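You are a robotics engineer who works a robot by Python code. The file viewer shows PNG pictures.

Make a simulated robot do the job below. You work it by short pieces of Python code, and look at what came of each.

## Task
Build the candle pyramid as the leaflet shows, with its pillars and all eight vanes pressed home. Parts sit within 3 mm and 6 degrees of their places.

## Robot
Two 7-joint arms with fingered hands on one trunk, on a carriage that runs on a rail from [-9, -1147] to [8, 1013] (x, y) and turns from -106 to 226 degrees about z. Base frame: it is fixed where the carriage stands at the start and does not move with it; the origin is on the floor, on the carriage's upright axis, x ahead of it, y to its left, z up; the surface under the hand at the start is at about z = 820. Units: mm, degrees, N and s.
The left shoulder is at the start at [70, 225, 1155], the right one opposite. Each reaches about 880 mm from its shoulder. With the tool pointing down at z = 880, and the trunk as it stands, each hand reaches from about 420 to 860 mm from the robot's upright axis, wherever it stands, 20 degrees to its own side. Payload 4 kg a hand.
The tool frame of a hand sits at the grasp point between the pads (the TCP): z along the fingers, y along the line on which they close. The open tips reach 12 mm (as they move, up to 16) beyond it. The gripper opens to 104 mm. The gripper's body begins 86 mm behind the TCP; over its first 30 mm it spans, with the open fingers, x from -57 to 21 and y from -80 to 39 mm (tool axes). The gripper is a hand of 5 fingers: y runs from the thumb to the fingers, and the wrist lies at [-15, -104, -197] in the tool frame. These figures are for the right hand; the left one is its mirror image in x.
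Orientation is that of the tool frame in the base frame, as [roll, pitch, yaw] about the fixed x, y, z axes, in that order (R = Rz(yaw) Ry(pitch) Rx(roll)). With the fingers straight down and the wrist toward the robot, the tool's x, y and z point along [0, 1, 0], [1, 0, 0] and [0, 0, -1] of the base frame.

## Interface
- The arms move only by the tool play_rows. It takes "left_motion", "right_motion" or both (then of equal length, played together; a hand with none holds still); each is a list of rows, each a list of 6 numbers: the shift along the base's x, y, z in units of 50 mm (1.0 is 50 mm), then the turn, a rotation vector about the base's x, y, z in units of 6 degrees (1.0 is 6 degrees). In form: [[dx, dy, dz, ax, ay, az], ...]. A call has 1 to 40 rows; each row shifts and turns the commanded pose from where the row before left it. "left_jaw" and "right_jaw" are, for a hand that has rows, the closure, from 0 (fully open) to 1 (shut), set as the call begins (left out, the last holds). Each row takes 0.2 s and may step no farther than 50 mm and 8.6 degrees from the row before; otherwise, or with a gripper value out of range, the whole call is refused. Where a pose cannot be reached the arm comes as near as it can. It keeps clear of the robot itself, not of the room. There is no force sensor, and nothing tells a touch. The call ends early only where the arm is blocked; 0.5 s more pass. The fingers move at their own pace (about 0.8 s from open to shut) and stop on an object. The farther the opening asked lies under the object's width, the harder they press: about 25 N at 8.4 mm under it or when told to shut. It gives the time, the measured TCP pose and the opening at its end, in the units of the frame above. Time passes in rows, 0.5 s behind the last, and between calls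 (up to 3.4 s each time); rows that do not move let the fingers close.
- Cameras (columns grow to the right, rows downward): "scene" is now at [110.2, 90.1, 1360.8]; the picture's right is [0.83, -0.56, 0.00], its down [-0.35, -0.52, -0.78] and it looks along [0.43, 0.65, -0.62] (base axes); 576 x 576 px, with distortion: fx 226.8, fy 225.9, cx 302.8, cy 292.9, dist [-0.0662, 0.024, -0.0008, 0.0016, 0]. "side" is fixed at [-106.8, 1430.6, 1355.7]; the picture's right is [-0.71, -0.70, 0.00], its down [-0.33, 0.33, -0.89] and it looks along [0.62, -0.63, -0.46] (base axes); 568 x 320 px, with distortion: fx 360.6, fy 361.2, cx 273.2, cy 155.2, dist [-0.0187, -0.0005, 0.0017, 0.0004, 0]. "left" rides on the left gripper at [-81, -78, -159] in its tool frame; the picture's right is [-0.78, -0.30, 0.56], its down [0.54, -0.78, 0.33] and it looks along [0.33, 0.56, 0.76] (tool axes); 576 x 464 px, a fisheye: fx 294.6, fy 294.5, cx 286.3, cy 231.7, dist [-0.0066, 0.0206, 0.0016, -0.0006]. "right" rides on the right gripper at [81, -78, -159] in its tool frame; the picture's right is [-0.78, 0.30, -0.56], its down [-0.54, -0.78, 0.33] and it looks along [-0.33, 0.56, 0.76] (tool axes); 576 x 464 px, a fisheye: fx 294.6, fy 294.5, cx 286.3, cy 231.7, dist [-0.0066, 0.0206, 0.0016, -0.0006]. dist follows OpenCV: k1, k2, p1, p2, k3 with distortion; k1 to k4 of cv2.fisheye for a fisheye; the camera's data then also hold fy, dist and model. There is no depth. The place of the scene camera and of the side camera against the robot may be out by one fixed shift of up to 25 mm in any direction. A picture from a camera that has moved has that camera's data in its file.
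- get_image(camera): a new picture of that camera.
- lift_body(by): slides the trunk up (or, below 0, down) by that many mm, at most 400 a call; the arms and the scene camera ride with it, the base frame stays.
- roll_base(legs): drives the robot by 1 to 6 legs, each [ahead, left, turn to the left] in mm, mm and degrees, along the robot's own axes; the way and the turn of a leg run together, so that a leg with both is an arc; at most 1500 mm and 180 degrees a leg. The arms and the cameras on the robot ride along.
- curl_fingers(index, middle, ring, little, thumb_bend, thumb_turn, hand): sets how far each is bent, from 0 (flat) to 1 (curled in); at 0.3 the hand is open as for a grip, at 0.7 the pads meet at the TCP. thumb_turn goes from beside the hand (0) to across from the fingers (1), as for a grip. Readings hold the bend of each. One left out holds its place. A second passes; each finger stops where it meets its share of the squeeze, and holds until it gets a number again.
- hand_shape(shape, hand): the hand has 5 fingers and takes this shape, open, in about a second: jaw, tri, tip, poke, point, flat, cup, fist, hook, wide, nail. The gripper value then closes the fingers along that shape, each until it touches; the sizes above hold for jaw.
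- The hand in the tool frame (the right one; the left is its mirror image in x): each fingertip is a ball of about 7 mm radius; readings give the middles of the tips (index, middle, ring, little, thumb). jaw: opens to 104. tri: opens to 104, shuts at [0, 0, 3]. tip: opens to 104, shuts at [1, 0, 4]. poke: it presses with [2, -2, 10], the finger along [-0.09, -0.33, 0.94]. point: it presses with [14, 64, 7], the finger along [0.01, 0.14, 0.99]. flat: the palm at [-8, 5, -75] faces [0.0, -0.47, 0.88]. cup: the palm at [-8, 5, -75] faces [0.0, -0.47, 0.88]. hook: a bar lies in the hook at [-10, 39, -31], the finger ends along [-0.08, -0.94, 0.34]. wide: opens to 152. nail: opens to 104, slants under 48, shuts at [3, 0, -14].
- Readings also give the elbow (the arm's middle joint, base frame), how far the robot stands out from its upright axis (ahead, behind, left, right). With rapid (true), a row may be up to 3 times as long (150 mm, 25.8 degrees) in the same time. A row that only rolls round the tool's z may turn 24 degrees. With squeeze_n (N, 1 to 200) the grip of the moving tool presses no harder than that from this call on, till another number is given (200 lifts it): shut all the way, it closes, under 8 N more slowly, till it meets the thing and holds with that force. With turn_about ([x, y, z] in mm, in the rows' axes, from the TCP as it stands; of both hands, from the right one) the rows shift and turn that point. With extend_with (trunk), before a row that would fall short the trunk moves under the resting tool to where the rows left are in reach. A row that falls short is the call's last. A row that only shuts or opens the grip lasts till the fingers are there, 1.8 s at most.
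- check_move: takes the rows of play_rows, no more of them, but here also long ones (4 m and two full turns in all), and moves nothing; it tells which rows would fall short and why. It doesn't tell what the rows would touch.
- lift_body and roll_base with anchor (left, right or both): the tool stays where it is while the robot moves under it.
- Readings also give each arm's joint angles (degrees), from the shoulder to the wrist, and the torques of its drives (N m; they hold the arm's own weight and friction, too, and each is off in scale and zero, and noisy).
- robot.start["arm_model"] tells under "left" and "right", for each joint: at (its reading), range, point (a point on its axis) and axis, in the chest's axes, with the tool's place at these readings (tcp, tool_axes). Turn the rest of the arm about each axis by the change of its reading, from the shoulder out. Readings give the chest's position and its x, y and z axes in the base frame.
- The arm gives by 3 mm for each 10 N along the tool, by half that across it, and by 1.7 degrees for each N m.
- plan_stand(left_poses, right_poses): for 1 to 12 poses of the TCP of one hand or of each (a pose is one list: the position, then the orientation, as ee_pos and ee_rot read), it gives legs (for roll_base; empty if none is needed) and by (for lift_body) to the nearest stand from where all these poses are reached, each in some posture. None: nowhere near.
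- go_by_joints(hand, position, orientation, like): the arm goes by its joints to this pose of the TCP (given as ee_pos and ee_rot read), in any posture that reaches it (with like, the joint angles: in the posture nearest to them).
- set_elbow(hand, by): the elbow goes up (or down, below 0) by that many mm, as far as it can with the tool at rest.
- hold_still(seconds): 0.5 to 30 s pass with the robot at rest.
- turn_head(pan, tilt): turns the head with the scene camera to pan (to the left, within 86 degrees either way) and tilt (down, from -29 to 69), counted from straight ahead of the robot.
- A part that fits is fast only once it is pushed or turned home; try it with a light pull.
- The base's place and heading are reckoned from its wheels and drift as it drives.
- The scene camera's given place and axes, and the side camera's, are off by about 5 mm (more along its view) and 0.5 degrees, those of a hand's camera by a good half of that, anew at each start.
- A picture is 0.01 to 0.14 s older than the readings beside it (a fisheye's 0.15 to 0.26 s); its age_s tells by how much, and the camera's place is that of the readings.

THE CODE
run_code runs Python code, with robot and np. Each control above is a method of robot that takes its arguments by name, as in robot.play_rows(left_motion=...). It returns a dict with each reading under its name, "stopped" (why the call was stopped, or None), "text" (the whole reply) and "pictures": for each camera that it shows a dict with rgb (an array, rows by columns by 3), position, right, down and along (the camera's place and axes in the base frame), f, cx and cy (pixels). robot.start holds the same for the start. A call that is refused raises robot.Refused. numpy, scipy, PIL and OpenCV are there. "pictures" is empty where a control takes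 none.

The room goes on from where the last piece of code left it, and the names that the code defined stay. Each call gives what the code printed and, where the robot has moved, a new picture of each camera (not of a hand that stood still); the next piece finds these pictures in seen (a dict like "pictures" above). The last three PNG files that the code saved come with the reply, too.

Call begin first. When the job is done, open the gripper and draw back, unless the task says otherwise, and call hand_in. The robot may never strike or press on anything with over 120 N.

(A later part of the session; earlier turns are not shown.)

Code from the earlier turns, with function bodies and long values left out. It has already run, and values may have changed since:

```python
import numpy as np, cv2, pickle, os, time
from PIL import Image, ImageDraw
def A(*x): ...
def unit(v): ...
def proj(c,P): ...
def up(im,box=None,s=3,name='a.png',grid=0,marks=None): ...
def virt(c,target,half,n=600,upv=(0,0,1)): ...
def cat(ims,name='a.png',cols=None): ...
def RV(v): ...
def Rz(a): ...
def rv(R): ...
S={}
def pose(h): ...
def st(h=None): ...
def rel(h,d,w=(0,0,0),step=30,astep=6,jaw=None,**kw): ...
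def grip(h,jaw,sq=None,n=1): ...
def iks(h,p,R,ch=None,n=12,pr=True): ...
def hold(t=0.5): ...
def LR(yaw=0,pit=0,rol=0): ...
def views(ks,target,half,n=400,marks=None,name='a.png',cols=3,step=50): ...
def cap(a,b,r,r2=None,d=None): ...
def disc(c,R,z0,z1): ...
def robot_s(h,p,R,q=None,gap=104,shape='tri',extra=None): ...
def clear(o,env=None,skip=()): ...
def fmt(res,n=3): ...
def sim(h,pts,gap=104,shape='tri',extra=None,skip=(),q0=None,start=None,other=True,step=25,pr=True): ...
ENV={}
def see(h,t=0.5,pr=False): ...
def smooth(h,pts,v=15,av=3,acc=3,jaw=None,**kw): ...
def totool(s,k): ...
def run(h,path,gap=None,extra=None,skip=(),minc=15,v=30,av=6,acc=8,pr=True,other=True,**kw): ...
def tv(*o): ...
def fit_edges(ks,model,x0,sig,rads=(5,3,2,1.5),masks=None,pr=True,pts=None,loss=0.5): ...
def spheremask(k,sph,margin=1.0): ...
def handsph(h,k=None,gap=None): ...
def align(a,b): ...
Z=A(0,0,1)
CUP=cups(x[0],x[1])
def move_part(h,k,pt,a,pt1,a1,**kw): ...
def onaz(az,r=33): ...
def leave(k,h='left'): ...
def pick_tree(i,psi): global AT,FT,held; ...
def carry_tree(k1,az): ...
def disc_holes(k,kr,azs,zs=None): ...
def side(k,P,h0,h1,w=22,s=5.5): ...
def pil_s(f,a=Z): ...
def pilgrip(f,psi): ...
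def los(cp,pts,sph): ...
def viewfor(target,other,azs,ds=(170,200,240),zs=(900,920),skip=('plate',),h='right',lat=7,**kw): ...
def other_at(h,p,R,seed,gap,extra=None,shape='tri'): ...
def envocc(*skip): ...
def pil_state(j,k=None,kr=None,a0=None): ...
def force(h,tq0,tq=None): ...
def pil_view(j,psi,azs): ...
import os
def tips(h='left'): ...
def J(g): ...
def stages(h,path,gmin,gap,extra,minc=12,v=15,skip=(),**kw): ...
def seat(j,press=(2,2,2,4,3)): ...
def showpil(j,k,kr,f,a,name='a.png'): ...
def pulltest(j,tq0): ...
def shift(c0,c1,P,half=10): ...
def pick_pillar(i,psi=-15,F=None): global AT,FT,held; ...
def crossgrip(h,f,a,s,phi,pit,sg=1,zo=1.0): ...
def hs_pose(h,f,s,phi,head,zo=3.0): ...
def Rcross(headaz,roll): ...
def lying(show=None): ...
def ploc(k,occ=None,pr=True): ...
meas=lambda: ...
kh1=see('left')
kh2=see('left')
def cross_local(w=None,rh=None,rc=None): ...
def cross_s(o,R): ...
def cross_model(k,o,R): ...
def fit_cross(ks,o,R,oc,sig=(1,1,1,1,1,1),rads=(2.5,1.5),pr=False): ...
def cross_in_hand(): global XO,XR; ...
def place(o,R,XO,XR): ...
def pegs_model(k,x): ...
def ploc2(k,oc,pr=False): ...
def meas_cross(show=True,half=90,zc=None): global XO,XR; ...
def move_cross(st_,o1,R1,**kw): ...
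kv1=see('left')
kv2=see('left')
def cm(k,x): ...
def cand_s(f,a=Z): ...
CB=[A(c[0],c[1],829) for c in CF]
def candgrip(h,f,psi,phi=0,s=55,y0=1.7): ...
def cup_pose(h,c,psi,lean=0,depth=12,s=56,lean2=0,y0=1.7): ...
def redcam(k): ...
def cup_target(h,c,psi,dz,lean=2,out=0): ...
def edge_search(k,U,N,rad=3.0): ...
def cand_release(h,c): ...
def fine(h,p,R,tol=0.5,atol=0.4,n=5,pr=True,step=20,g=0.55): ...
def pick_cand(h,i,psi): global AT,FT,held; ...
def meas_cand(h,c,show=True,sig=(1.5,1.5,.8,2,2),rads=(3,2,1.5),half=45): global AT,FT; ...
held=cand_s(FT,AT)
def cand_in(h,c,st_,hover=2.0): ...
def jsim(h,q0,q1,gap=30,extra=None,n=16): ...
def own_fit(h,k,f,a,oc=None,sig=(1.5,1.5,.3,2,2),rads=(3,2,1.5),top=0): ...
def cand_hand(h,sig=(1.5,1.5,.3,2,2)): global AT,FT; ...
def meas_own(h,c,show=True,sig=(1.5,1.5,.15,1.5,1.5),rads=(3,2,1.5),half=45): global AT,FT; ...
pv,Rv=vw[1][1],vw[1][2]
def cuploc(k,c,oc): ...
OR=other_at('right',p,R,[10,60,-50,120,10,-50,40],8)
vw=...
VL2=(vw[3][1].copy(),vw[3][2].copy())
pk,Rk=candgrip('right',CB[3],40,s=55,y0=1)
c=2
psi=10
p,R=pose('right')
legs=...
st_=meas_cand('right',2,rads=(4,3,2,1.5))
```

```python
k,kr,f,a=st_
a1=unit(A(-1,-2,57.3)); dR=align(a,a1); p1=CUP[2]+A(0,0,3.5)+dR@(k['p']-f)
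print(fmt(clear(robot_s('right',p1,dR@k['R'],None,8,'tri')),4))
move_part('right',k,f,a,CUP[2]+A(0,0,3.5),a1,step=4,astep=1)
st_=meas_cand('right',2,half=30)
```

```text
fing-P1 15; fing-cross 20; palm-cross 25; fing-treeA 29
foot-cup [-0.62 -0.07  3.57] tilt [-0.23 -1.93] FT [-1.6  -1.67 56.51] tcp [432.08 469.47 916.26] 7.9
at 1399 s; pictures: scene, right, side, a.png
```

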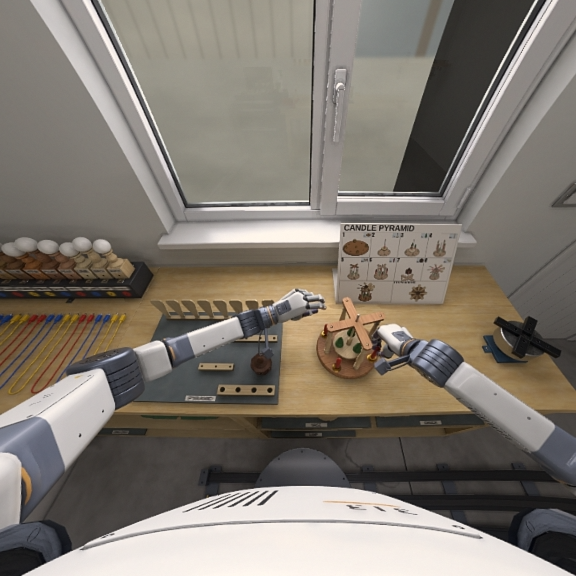

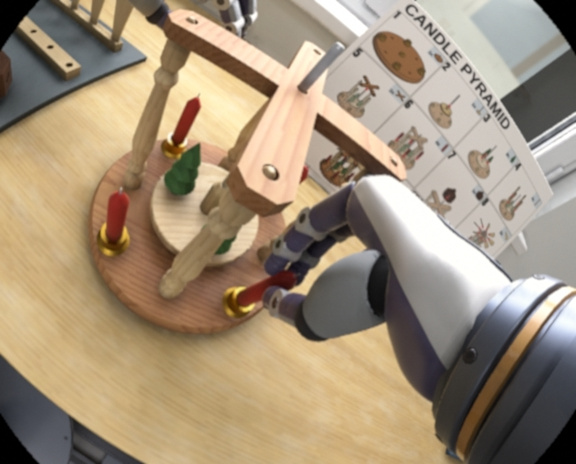

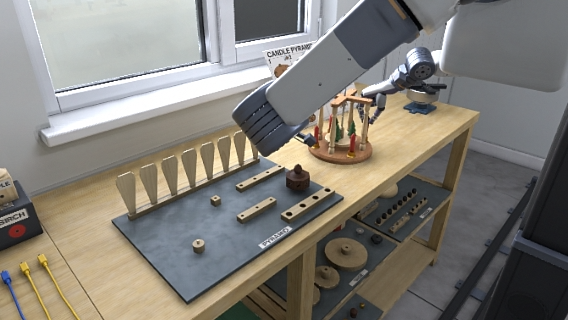

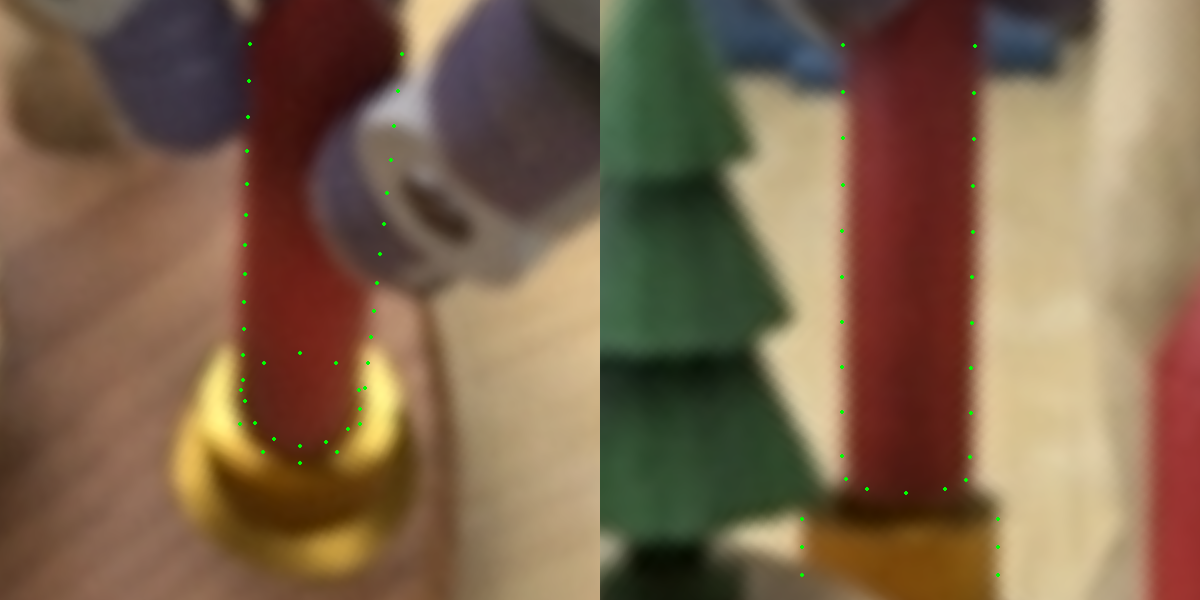

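```python
CUP0=[c_.copy() for c_ in CUP]
rel('right',A(0.8,-0.5,-1.2),step=2); st_=meas_cand('right',2,False)
tq0=A(S['right_joint torques'])
for it in range(8):
    k,kr,f,a=st_; above=f[2]>CUP[2][2]
    lat=(CUP[2]+A(.3,-.3,0)-f)[:2]*0.4 if above else -a[:2]*2.5-a[:2]*55*0.12
    rel('right',A(lat[0],lat[1],-2.5),step=1.2); st_=meas_cand('right',2,False,sig=(1,1,.5,1.5,1.5)); F=force('right',tq0); print('    F',F)
    if F[2]<-2.2 or st_[2][2]<CUP[2][2]-13.3: break
st_=meas_cand('right',2)
```

```text
foot-cup [ 0.14 -0.01  1.51] tilt [ 0.1  -1.92] FT [-1.32 -2.19 57.05] tcp [433.35 469.31 914.77] 7.9
foot-cup [-0.15 -0.31 -0.64] tilt [ 0.51 -1.73] FT [-1.69 -2.57 57.03] tcp [433.38 469.45 912.65] 7.9
    F [ 0.14 -0.24 -0.08]
foot-cup [-0.05 -0.76 -2.95] tilt [ 0.37 -1.31] FT [-1.96 -2.59 57.11] tcp [433.46 469.25 910.43] 7.9
    F [ 0.03 -0.17  0.2 ]
foot-cup [-0.57 -0.56 -5.4 ] tilt [ 0.76 -0.67] FT [-2.63 -3.16 57.03] tcp [433.41 470.24 907.98] 7.9
    F [-0.   -0.08  0.55]
foot-cup [-0.12 -1.03 -8.06] tilt [-0.04 -0.57] FT [-2.28 -2.79 57.09] tcp [433.55 469.37 905.33] 7.9
    F [ 0.22  0.32 -0.33]
foot-cup [ -0.35  -1.26 -10.32] tilt [ 0.29 -0.59] FT [-2.37 -3.15 56.79] tcp [433.65 469.28 902.8 ] 7.9
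    F [ 0.34  0.01 -0.06]
foot-cup [ -1.07  -0.82 -12.04] tilt [ 0.28 -1.03] FT [-2.1  -2.85 56.65] tcp [432.68 469.42 900.91] 8.0
    F [ 0.14  0.18 -0.36]
foot-cup [ -0.02  -1.05 -13.11] tilt [0.25 0.25] FT [-2.88 -3.03 56.54] tcp [433.76 470.   899.77] 8.1
    F [-0.54 -0.51 -1.5 ]
foot-cup [  0.26  -1.37 -13.7 ] tilt [-0.15  0.53] FT [-3.27 -2.81 56.24] tcp [433.58 470.   898.88] 8.5
    F [ 0.36 -0.27 -6.27]
foot-cup [  0.37  -1.67 -13.43] tilt [-0.45  1.19] FT [-3.67 -2.75 55.93] tcp [433.59 470.12 898.86] 8.5
at 1411 s; pictures: scene, right, side, a.png
```

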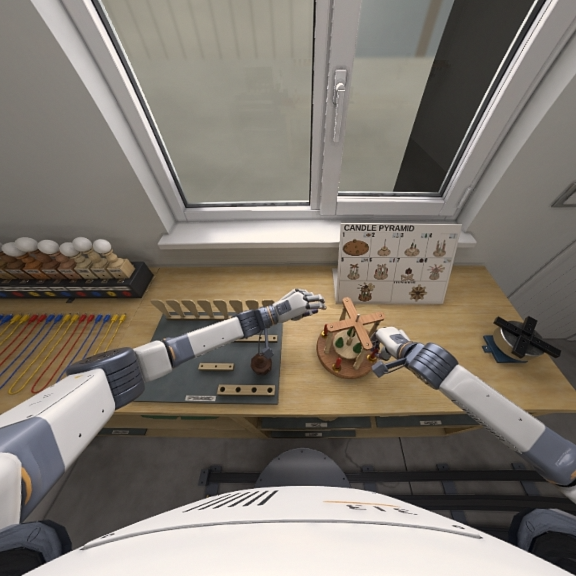

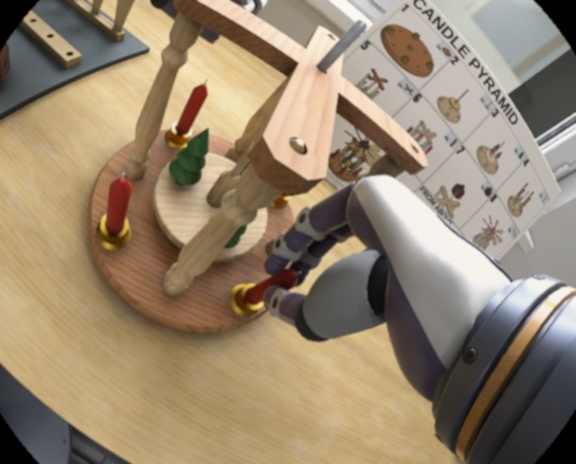

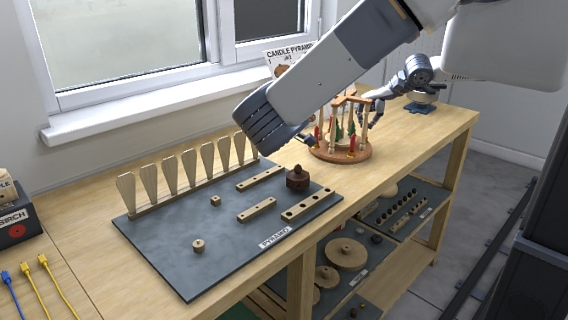

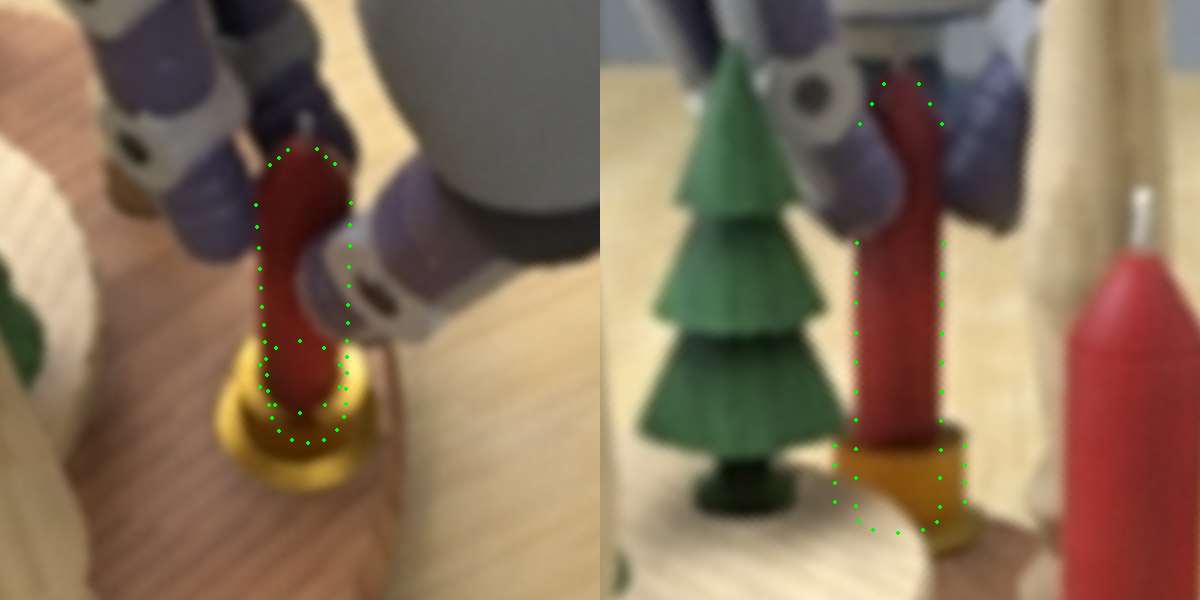

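```python
rel('right',A(0,0,3),step=2); cand_release('right',2)
import shutil; shutil.copy('a.png','c.png')
run('right',[(A(420,370,960),LR(15)),(A(520,290,985),LR(25))],minc=20,pr=False)
kL=see('right')
def leafview(k,y0,y1,u0,u1,s=5):
    Y,U=np.meshgrid(np.arange(y1,y0,-1/s),np.arange(u1,u0,-1/s)); P=A(654,0,828)+Y.ravel()[:,None]*A(0,1,0)+U.ravel()[:,None]*unit(A(140,0,263))
    m=proj(k,P).reshape(*Y.shape,2).astype(np.float32); return cv2.remap(np.asarray(k['rgb']).astype(np.uint8),m[...,0],m[...,1],cv2.INTER_CUBIC)
Image.fromarray(leafview(kL,130,570,-10,300,3.5)).save('b.png'); st('right')
```

```text
push [ 0.59  0.16 -4.34] sank 0.57
[432. 469. 917.] q [ -6.  48. -28. 121.  14. -52.  40.] mg 23  elb [  68.  226. 1131.] | fing-P1 12; fing-cross 18; palm-cross 25
[431. 466. 935.] q [ -6.  50. -26. 124.  16. -54.  40.] mg 20  elb [  70.  218. 1139.] | fing-cross 13; fing-P1 14; palm-cross 32
[409. 432. 942.] q [-14.  58. -21. 127.  18. -48.  43.] mg 17  elb [  49.  189. 1180.] | fing-cross 25; fing-P1 28; palm-cross 47
right [519.5, 289.4, 984.0] [-179.9, -0.3, 115.1] gap 18.5 q [14.6, 69.2, -28.5, 96.8, 75.8, -44.0, -12.2] elb [123.3, 160.6, 1242.9]
at 1422 s; pictures: scene, right, side, a.png, c.png, b.png
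```

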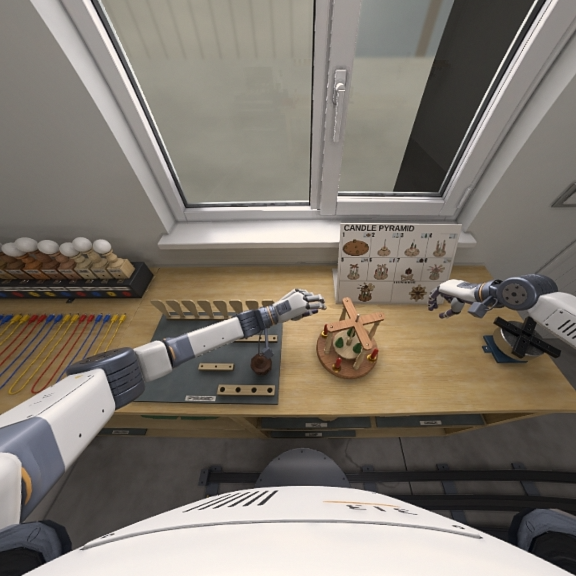

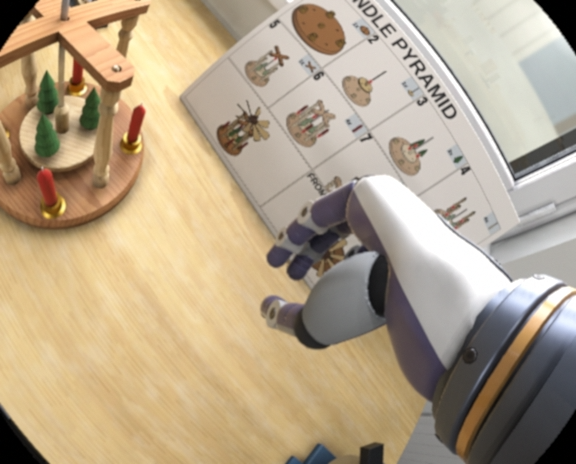

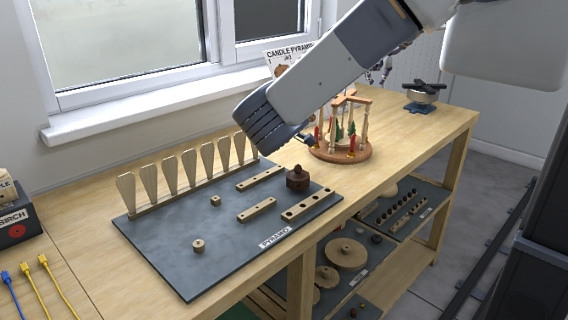

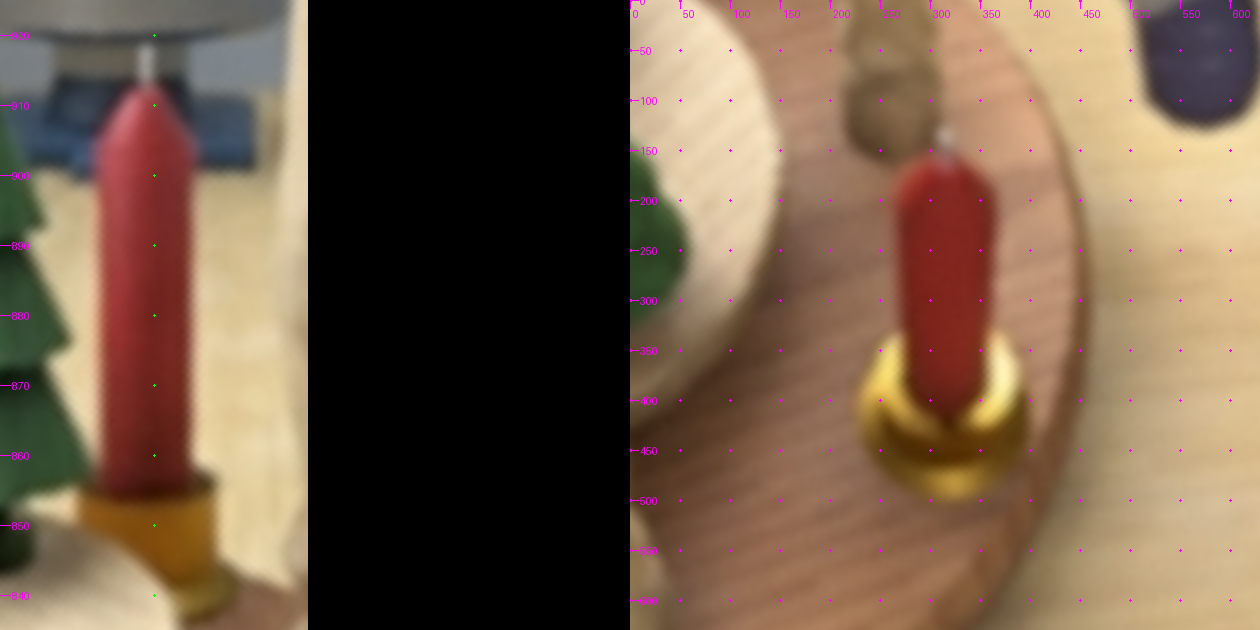

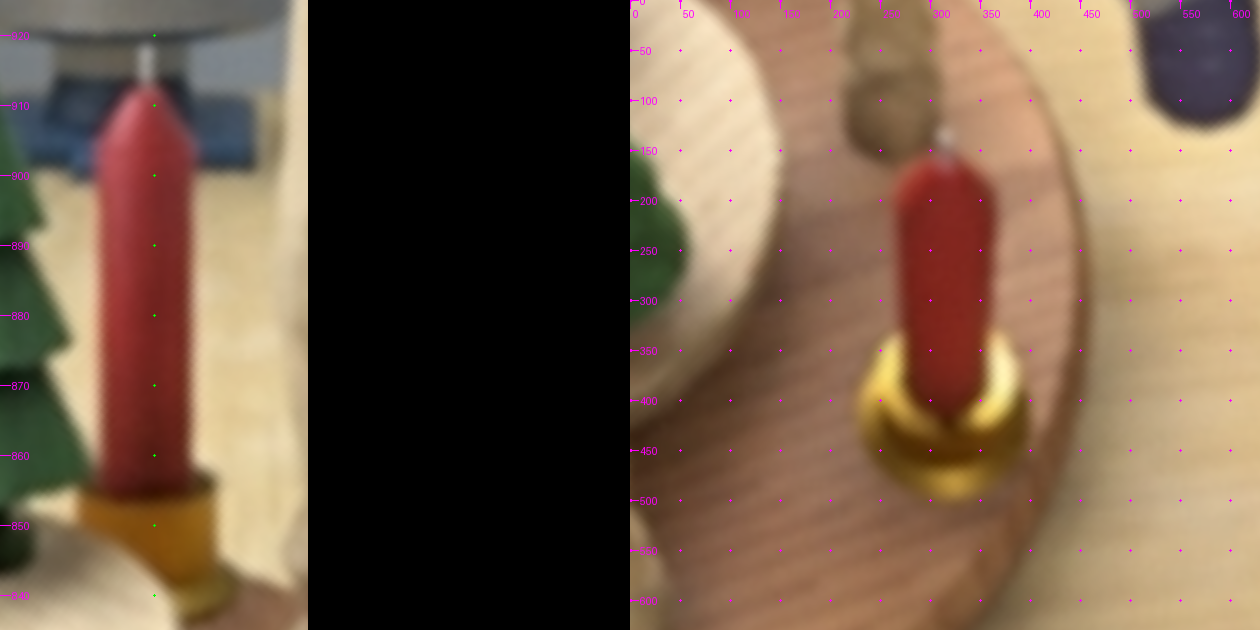

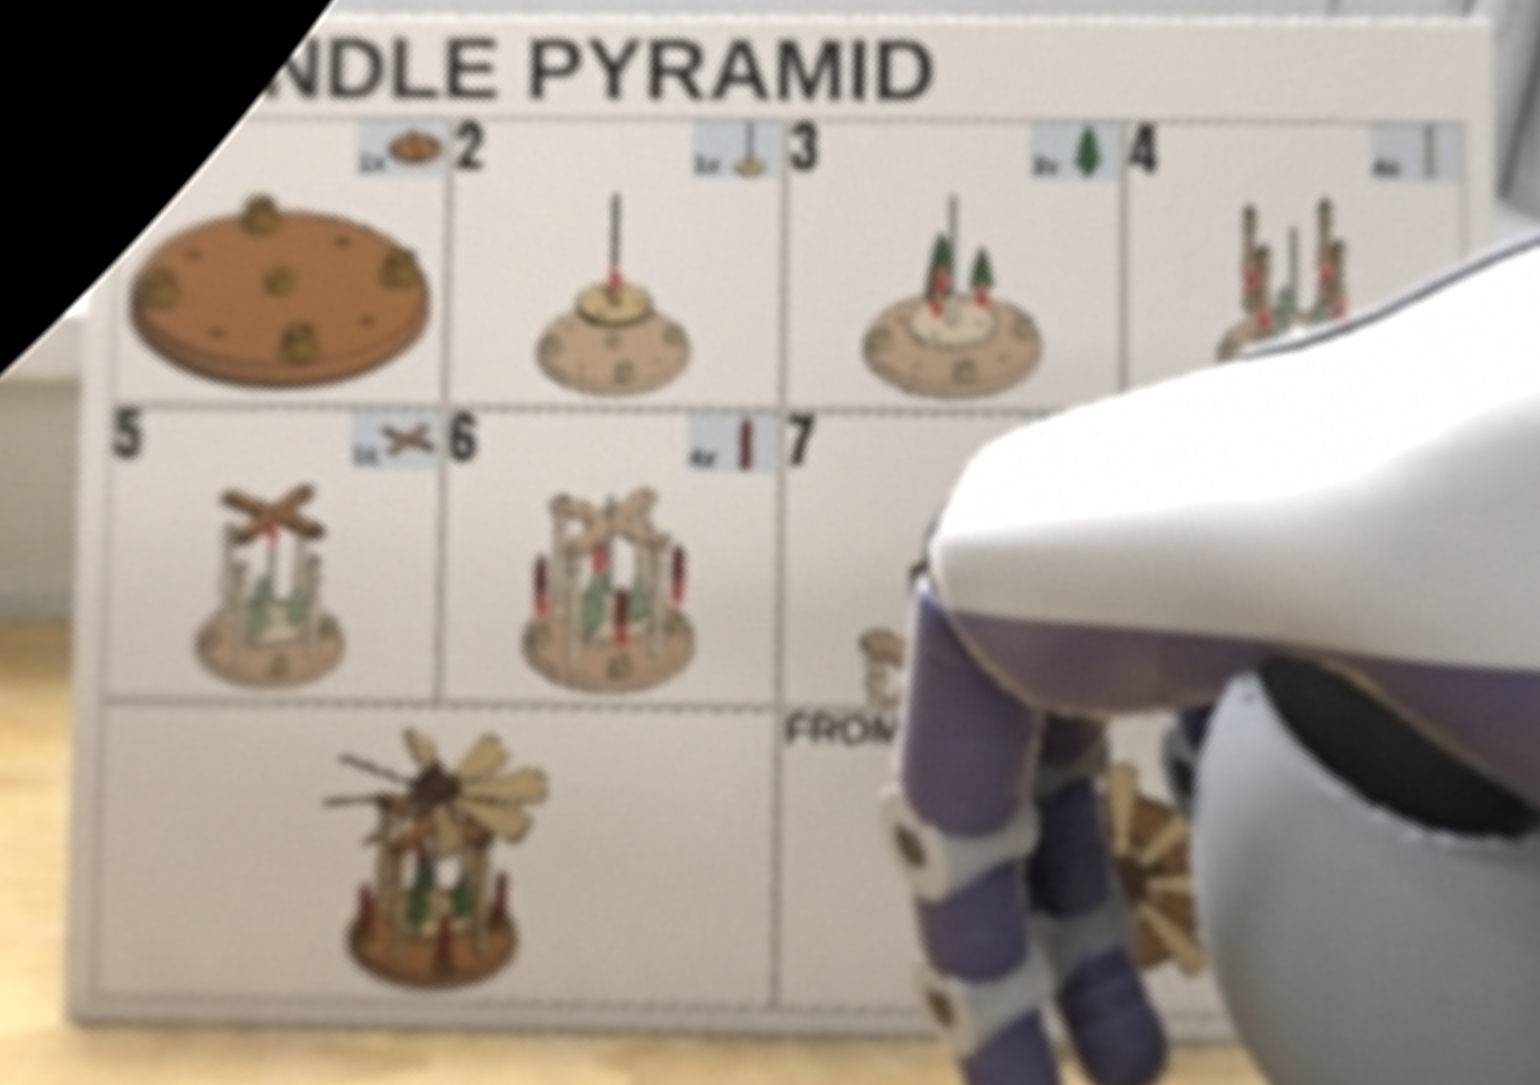

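```python
views([kv1,kv2],A(375,845,865),110,900,name='z.png'); os.remove('z.png')
tip=tv((0,(508,219)),(1,(543,263)))
c1=tv((0,(611,333)),(1,(641,383))); c2=tv((0,(584,374)),(1,(598,408))); c3=tv((0,(413,367)),(1,(441,384))); c4=tv((0,(581,290)),(1,(617,355)))
for c_ in(c1,c2,c3,c4): print(np.linalg.norm((c_-tip)[:2]),np.degrees(np.arctan2(*(c_-tip)[1::-1])))
views([kh1,kh2,kv1,kv2],A(*tip[:2],860),45,460,cols=4)
```

```text
tri [418.46 816.8  901.  ] res [-0.88  0.52  0.97 -0.5 ]
tri [404.07 788.43 869.89] res [-0.25  0.13  0.25 -0.12]
tri [387.57 805.   870.12] res [-2.37  1.47  2.41 -1.28]
tri [403.5  846.78 870.35] res [ 0.76 -0.67 -0.9   0.6 ]
tri [427.54 787.81 870.45] res [-1.78  0.98  1.88 -0.91]
31.807327553463452 -116.89104104344526
33.06158181904428 -159.09863137418927
33.50239398758397 116.51239208829543
30.378682262342213 -72.60193938623448
at 1422 s; pictures: a.png
```

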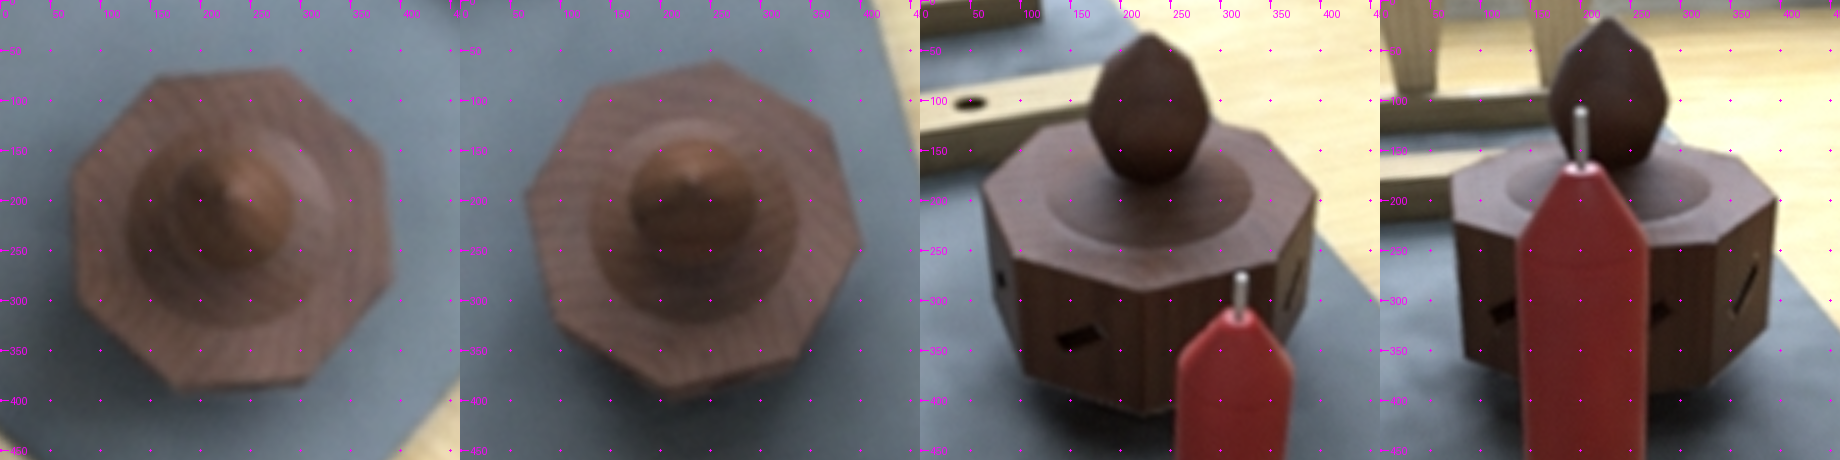

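```python
T8=np.tan(np.pi/8)
def hub_pts(k,o,R,ap=30,H=30,knob=True,slots=False):
    """o = middle of the top face; R: column 0 = normal of face 0"""
    c=(k['position']-o)@R; P=[];T=[]; vis=[]
    for i in range(8):
        Q=Rz(45*i); vis.append((c@Q)[0]>ap)
    for i in range(8):
        Q=Rz(45*i); t=np.linspace(-.7,.7,4)*ap*T8; cc=c@Q; graze=abs(cc[0]-ap)/np.linalg.norm(c)<0.06
        if vis[i] or c[2]>0: P.append(np.c_[0*t+ap,t,0*t]@Q.T); T.append(np.tile(Q[:,1],(4,1)))
        if (vis[i] and not graze) or c[2]<-H: P.append(np.c_[0*t+ap,t,0*t-H]@Q.T); T.append(np.tile(Q[:,1],(4,1)))
        if (vis[i] or vis[(i+1)%8]) and abs(c[2])<3*np.hypot(*c[:2]):
            z=np.linspace(-H+3,-3,4); P.append(np.c_[0*z+ap,0*z+ap*T8,z]@Q.T); T.append(np.tile(Z,(4,1)))
    return np.vstack(P)@R.T+o,np.vstack(T)@R.T
kk=[kh1,kh2,kv1,kv2]; cs=np.vstack([cand_s(c_+A(0,0,1)) for c_ in CB])
o0=A(417,817,870.2); R0=Rz(-159.1+22.5+180)
def m(k,x):
    P,T=hub_pts(k,o0,R0,30,30); Pl=(P-o0)@R0; Pl=Pl*A(x[4]/30,x[4]/30,x[5]/30); R=Rz(x[3])@R0
    return Pl@R.T+o0+x[:3],T@Rz(x[3]).T
x=fit_edges(kk,m,[0,0,0,0,30,30],[2,2,2,3,1,3],rads=(4,2.5,1.5),masks=[spheremask(k,cs,1) for k in kk])
HO=o0+x[:3]; HYAW=-159.1+22.5+180+x[3]; HAP=x[4]; HH=x[5]; print(HO,HYAW,HAP,HH)
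def faceview(k,o,R,i,ap=30,s=14,w=15,h0=-33,h1=3):
    Q=R@Rz(45*i); U,W=np.meshgrid(np.arange(-w,w,1/s),np.arange(h1,h0,-1/s)); P=o+Q[:,0]*ap+U.ravel()[:,None]*Q[:,1]+W.ravel()[:,None]*Q[:,2]
    m=proj(k,P).reshape(*U.shape,2).astype(np.float32); im=cv2.remap(np.asarray(k['rgb']).astype(np.uint8),m[...,0],m[...,1],cv2.INTER_CUBIC)
    im=(np.clip(im/255.*1.0,0,1)**0.55*255).astype(np.uint8); I=Image.fromarray(im); D=ImageDraw.Draw(I)
    for u in range(-10,11,5):
        for z in range(0,h0,-5): D.ellipse([(u+w)*s-1,(h1-z)*s-1,(u+w)*s+1,(h1-z)*s+1],fill=(0,255,0))
    return I
R=Rz(HYAW); ims=[]
for k in(kv1,kv2):
    c_=(k['position']-HO)@R; az=np.degrees(np.arctan2(c_[1],c_[0])); i0=int(round(az/45))
    for i in(i0-1,i0,i0+1): ims.append(faceview(k,HO,R,i,HAP))
cat(ims,cols=3)
cat([up(v,None,1,None,marks=proj(v,m(k,x)[0])) for k in kk for v in[virt(k,HO-A(0,0,8),45,460)]],'b.png')
```

```text
fit [ 1.38 -0.04 -0.51  0.98 29.68 27.81] sd [0.13 0.07 0.11 0.31 0.06 0.26] n 164 med 0.29
[418.38 816.96 869.69] 44.38104463754854 29.67916657060677 27.811469251768237
at 1422 s; pictures: a.png, b.png
```

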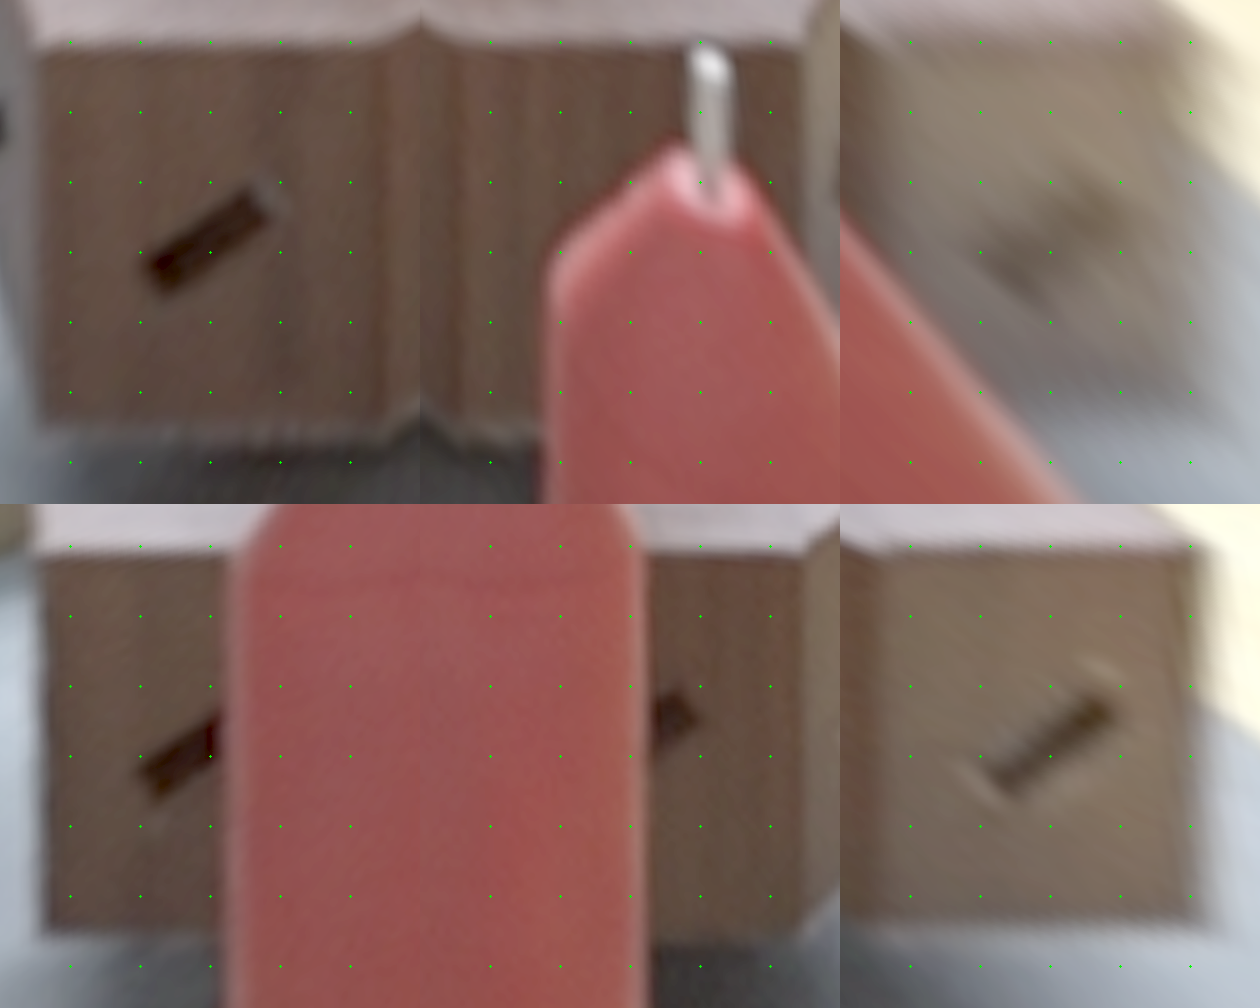

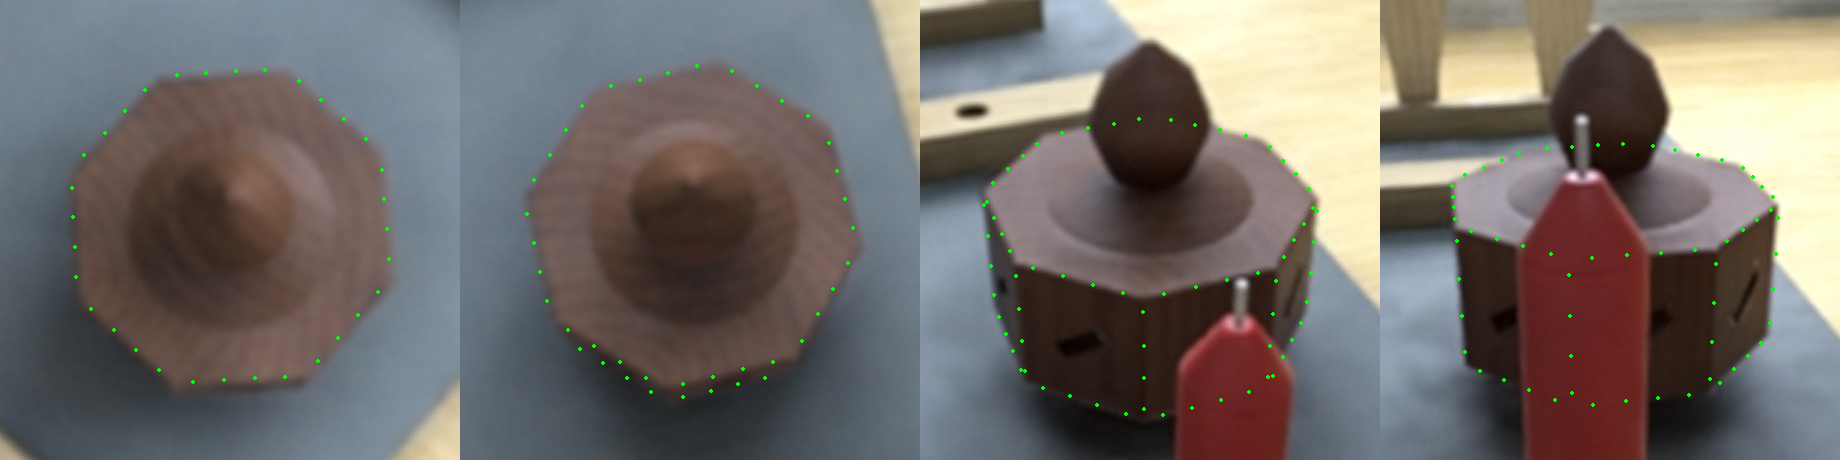

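```python
HAP=30.; HH=28.; SL=35.
def hub_s(o):
    return np.vstack([disc(o,32,o[2]-28,o[2]-14),disc(o,32,o[2]-14,o[2]),cap(o+A(0,0,14),o+A(0,0,22),11,9)])
ENV['hub']=hub_s(HO)
p,R=pose('left')
run('left',[(p+A(0,30,30),R),(A(570,780,1040),R),(A(570,980,1060),R)],minc=25,pr=False); st('left')
def insR(az):
    rad=Rz(az)@A(1,0,0); t=np.cross(Z,rad); n=np.cos(np.radians(SL))*Z-np.sin(np.radians(SL))*t
    return np.c_[np.cross(n,-rad),n,-rad]
for az in range(70,181,15):
    R=insR(az); p=A(479,541,1025)-R[:,2]*125; o=iks('left',p,R,pr=False)
    print(az,[(np.round(q).astype(int).tolist(),round(mg)) for q,mg,_ in o[:4]],fmt(clear(robot_s('left',p,R,o[0][0] if o else None,10,'tri'),skip=['hub']),2))
for psi in(44.4,89.4):
    R=LR(psi); p=HO+A(0,0,-7)-R@A(0,0,3); o=iks('right',p,R,pr=False); print(psi,[(np.round(q).astype(int).tolist(),round(mg)) for q,mg,_ in o[:3]],fmt(clear(robot_s('right',p,R,None,78,'tri')),4))
for psi in(0,15,30,45,60,75):
    R=LR(psi); p=A(479,541,1058); o=iks('right',p,R,pr=False); print(psi,[(np.round(q).astype(int).tolist(),round(mg)) for q,mg,_ in o[:3]])
```

```text
left [570.9, 981.7, 1058.9] [123.8, -10.2, 21.0] gap 20.7 q [50.8, 58.8, -80.0, 65.2, 8.7, 68.5, 45.7] elb [223.1, 1206.3, 1242.7]
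70 [([46, 10, -87, 33, 20, 86, 83], 29), ([52, 9, -109, 33, -139, -89, -102], 25), ([33, 1, -24, 33, 138, -89, -79], 24), ([31, -5, -4, 33, 118, -94, -76], 18)] wrist-vane6 -1; wrist-vane7 3
85 [([38, 24, -83, 63, 28, 67, 63], 47), ([51, 23, -109, 63, 52, 75, 53], 38), ([51, 23, -108, 63, -129, -75, -127], 35), ([13, 4, -18, 63, 138, -71, -81], 26)] thumb-cross 37; thumb-P3 48
100 [([27, 29, -77, 79, 37, 57, 41], 52), ([15, 25, -57, 79, 16, 52, 54], 48), ([8, 19, -44, 79, -2, 51, 66], 42), ([3, 13, -32, 79, -18, 52, 76], 36)] thumb-cross 34; fing-cross 42
115 [([14, 28, -71, 88, 46, 55, 18], 51), ([3, 22, -54, 88, 26, 48, 30], 45), ([-4, 16, -41, 88, 8, 45, 43], 39), ([44, 27, -114, 88, 79, 80, 4], 33)] thumb-cross 37; fing-cross 42
130 [([17, 24, -85, 91, 66, 70, -10], 45), ([4, 21, -68, 91, 51, 59, -2], 44), ([-14, 7, -39, 91, 13, 47, 23], 30), ([37, 20, -114, 91, 86, 90, -15], 25)] fing-cross 48; thumb-cross 51
145 [([-3, 10, -67, 87, 52, 69, -17], 33), ([12, 14, -87, 87, 70, 82, -25], 33), ([-20, -2, -42, 87, 19, 56, 3], 21), ([17, 14, -94, 87, -105, -87, 153], 19)] fing-cross 63; thumb-cross 69
160 [([-6, -3, -66, 76, 50, 81, -27], 20), ([10, 1, -88, 76, 71, 96, -35], 19), ([-15, -8, -53, 76, 34, 74, -19], 15), ([-11, -5, -59, 76, -139, -77, 157], 15)] thumb-cross 51; thumb-P2 61
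175 [([-4, -17, -68, 58, -129, -98, 147], 6), ([9, -15, -87, 58, 72, 110, -39], 5), ([-6, -18, -64, 58, 47, 96, -32], 5), ([11, -14, -91, 58, -104, -112, 140], 3)] thumb-cross 37; thumb-P2 48
44.4 [([36, 12, -82, 92, 14, -57, 41], 35), ([57, 10, -107, 92, 19, -51, 67], 33), ([19, 6, -61, 92, 8, -61, 19], 29)] thumb-hub 6; fing-hub 7; fing-tray 26; thumb-tray 27
89.4 [([45, 12, -83, 82, 62, -46, -26], 35), ([33, 9, -66, 82, 53, -57, -35], 32), ([67, 9, -114, 82, 77, -24, -12], 32)] thumb-hub 6; fing-hub 7; fing-tray 26; thumb-tray 27
0 [([82, 51, -103, 128, -145, 74, -91], 16), ([79, 51, -101, 128, 35, -75, 88], 16), ([48, 49, -65, 128, 29, -87, 70], 16)]
15 [([81, 56, -102, 128, -142, 62, -108], 16), ([49, 54, -66, 128, -144, 74, -124], 16), ([79, 56, -100, 128, 38, -63, 71], 16)]
30 [([81, 59, -102, 125, -134, 51, -128], 19), ([48, 57, -64, 125, -134, 64, -143], 19), ([79, 59, -99, 125, 46, -51, 51], 19)]
45 [([80, 61, -99, 121, 60, -43, 26], 23), ([47, 57, -60, 121, 59, -59, 14], 23), ([31, 49, -40, 121, 56, -69, 7], 23)]
60 [([80, 60, -98, 116, 80, -40, -3], 28), ([48, 57, -59, 116, 73, -58, -9], 28), ([34, 50, -40, 116, 69, -69, -13], 28)]
75 [([84, 58, -102, 111, 99, -41, -31], 33), ([49, 54, -57, 111, 85, -62, -30], 33), ([37, 48, -41, 111, 79, -72, -31], 33)]
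at 1425 s; pictures: scene, left, side
```

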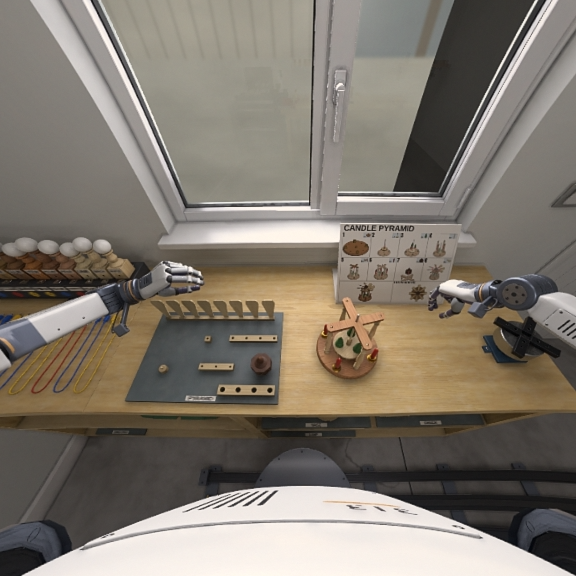

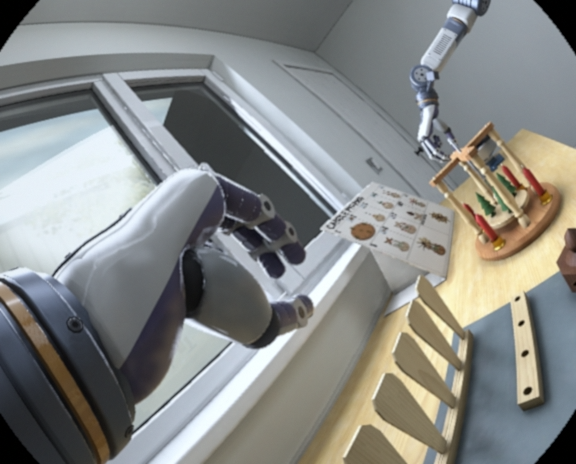

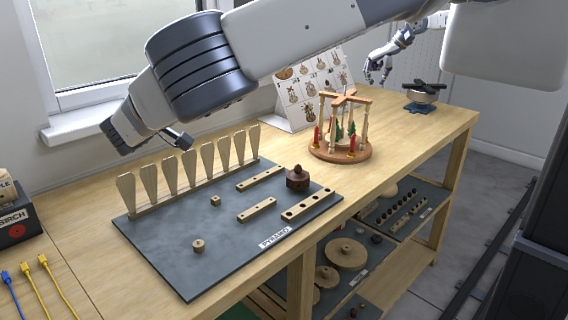

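```python
R=LR(HYAW); ph=HO+A(0,0,-7.5)-R@A(0,0,3.2)
grip('right',J(78),sq=6)
for leg in([(A(490,380,1080),LR(40)),(A(470,540,1100),LR(45))],[(A(450,700,1070),R),(ph+A(0,-10,110),R),(ph+A(0,0,50),R)]):
    run('right',leg,minc=20,v=25); print(S['right_joint angles'])
k=fine('right',ph+A(0,0,30),R,tol=0.8,n=2)
def fit_hub(ks,o,R,oc,sig=(1.5,1.5,1,1,1,2),rads=(3,2,1.5),pr=False):
    def m(k,x):
        P,T=hub_pts(k,o,R,29.8,28); Q=RV(x[3:]); return (P-o)@Q.T+o+x[:3],T@Q.T
    knob=cap(o+R[:,2]*10,o+R[:,2]*24,12,9)
    x=fit_edges(ks,m,np.zeros(6),sig,rads=rads,masks=[spheremask(k,np.vstack([oc,knob]),0.5) for k in ks],pr=pr)
    return o+x[:3],RV(x[3:])@R
def showhub(ks,o,R,half=50,n=600,extra=None,name='a.png'):
    cat([up(v,None,1,None,marks=proj(v,np.vstack([hub_pts(k,o,R,29.8,28)[0]]+([extra] if extra is not None else [])))) for k in ks for v in[virt(k,o-A(0,0,10),half,n)]],name)
o,Rh=fit_hub([k],HO,Rz(HYAW),handsph('right',k),sig=(1.5,1.5,.3,.3,.3,2),pr=True); print(o,rv(Rh)); showhub([k],o,Rh)
```

```text
[ 490.  380. 1080.] q [ 22.  72. -27. 114.  80. -56. -11.] mg 30  elb [ 135.  154. 1267.] | fing-cross 82; fing-P1 88; fing-shaft 129
[ 470.  540. 1100.] q [ 36.  51. -38. 125.  60. -74.  10.] mg 19  elb [ 219.  218. 1193.] | fing-shaft 55; thumb-shaft 74; fing-cross 75
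[35.9, 50.6, -38.2, 125.5, 59.2, -74.6, 10.1]
[ 450.  700. 1070.] q [ 40.  25. -54. 122.  36. -84.  25.] mg 18  elb [ 285.  344. 1132.] | thumb-shaft 65; fing-shaft 73; thumb-cross 74
[418. 807. 975.] q [ 33.  11. -67. 108.  18. -76.  31.] mg 24  elb [ 266.  427. 1088.] | fing-hub 73; thumb-hub 80; thumb-cross 85
[418. 817. 915.] q [ 30.  10. -70. 100.  14. -67.  30.] mg 33  elb [ 249.  432. 1076.] | thumb-hub 33; fing-hub 34; fing-tray 76
[29.6, 10.4, -69.8, 99.6, 13.7, -66.9, 30.4]
fine right 2 at [419.62 816.15 894.61] err [-1.24  0.81  0.79] [-0.13  0.11  0.01]
fit [-0.02 -1.01  0.01 -0.05  0.1   0.45] sd [0.21 0.13 0.27 0.27 0.27 0.81] n 44 med 0.11
[418.37 815.95 869.7 ] [-0.01  0.11 44.83]
at 1436 s; pictures: scene, right, side, a.png
```

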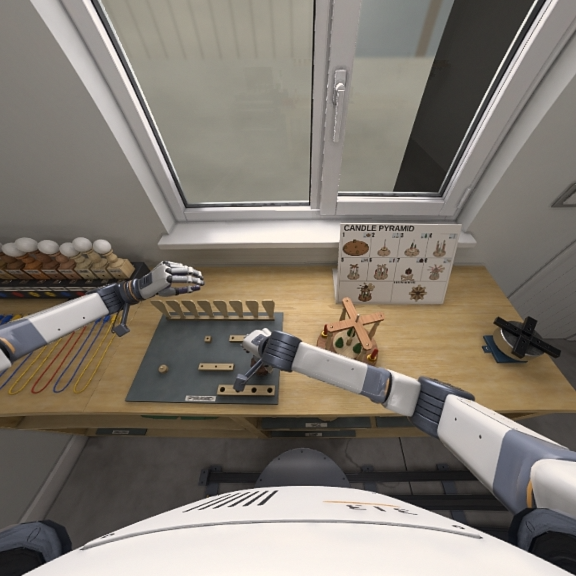

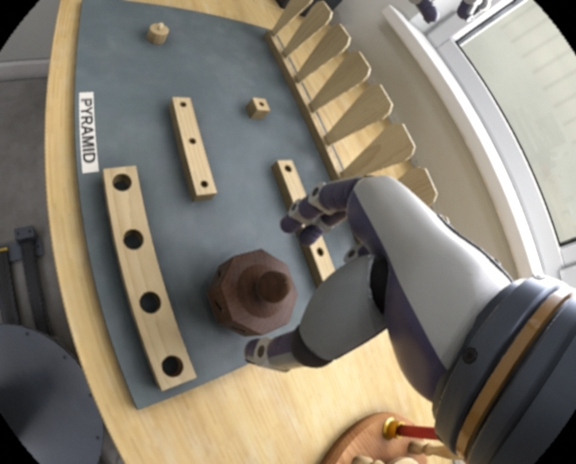

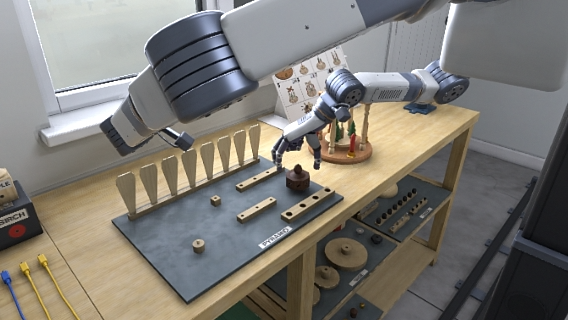

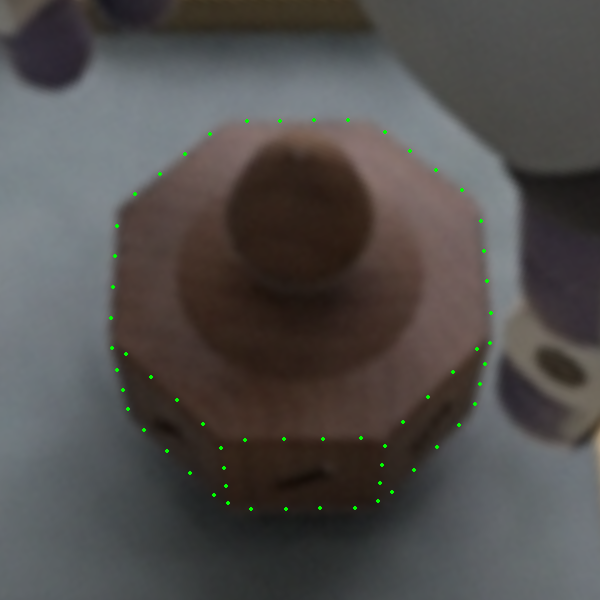

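```python
HO2=o.copy(); R=LR(44.6); ph=HO2+A(0,0,-7.5)-R@A(0,0,3.2)
smooth('right',[(ph+A(0,0,1),R)],v=7); k=fine('right',ph,R,tol=0.5,n=6)
grip('right',J(66),sq=5); grip('right',J(52.5),sq=12); k0=see('right'); print(S['right_finger_gap'],tips('right'))
XO=k0['R'].T@(HO2-k0['p']); XR=k0['R'].T@Rz(44.6); held=totool(ENV.pop('hub'),k0)
def hub_hand(h='right'):
    global XO,XR
    k=see(h); o,R=fit_hub([k],k['p']+k['R']@XO,k['R']@XR,handsph(h,k),sig=(1,1,.5,.7,.7,1.5))
    XO=k['R'].T@(o-k['p']); XR=k['R'].T@R; print('o',o,'rot',rv(R),'XO',XO,S[h+'_finger_gap'],tips(h))
    v=virt(k,o-A(0,0,10),55,500); return up(v,None,1,None,marks=proj(v,hub_pts(k,o,R,29.8,28)[0]))
I=[hub_hand()]; tq0=A(S['right_joint torques'])
rel('right',A(0,0,5),step=1.5); I.append(hub_hand()); print(force('right',tq0)); hold(4); hub_hand()
if S['right_finger_gap']>55:
    rel('right',A(0,0,25),step=3); I.append(hub_hand())
cat(I)
```

```text
fine right 6 at [418.13 815.9  865.29] err [0.24 0.05 0.11] [ 0.07 -0.21 -0.04]
54.8 [  9.   34.9   4.   -9.7  34.7   3.4   0.5 -35.2   3.3]
o [417.98 815.69 869.85] rot [ 0.26  0.34 44.68] XO [ 0.37 -0.   -4.2 ] 55.1 [  9.   34.9   4.   -8.4  34.8   4.    0.5 -35.2   3.3]
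o [417.64 816.6  874.78] rot [-0.06  0.27 44.23] XO [ 0.68 -0.22 -4.17] 55.1 [  9.   34.9   4.   -9.4  35.2   4.6   0.9 -34.9   2.6]
[0.22 0.52 0.34]
o [417.62 816.34 874.69] rot [-0.32  0.24 43.96] XO [ 0.59 -0.16 -4.18] 55.0 [  9.   34.9   4.   -9.4  35.2   4.6  -0.2 -34.3   3.7]
at 1453 s; pictures: scene, right, side, a.png
```

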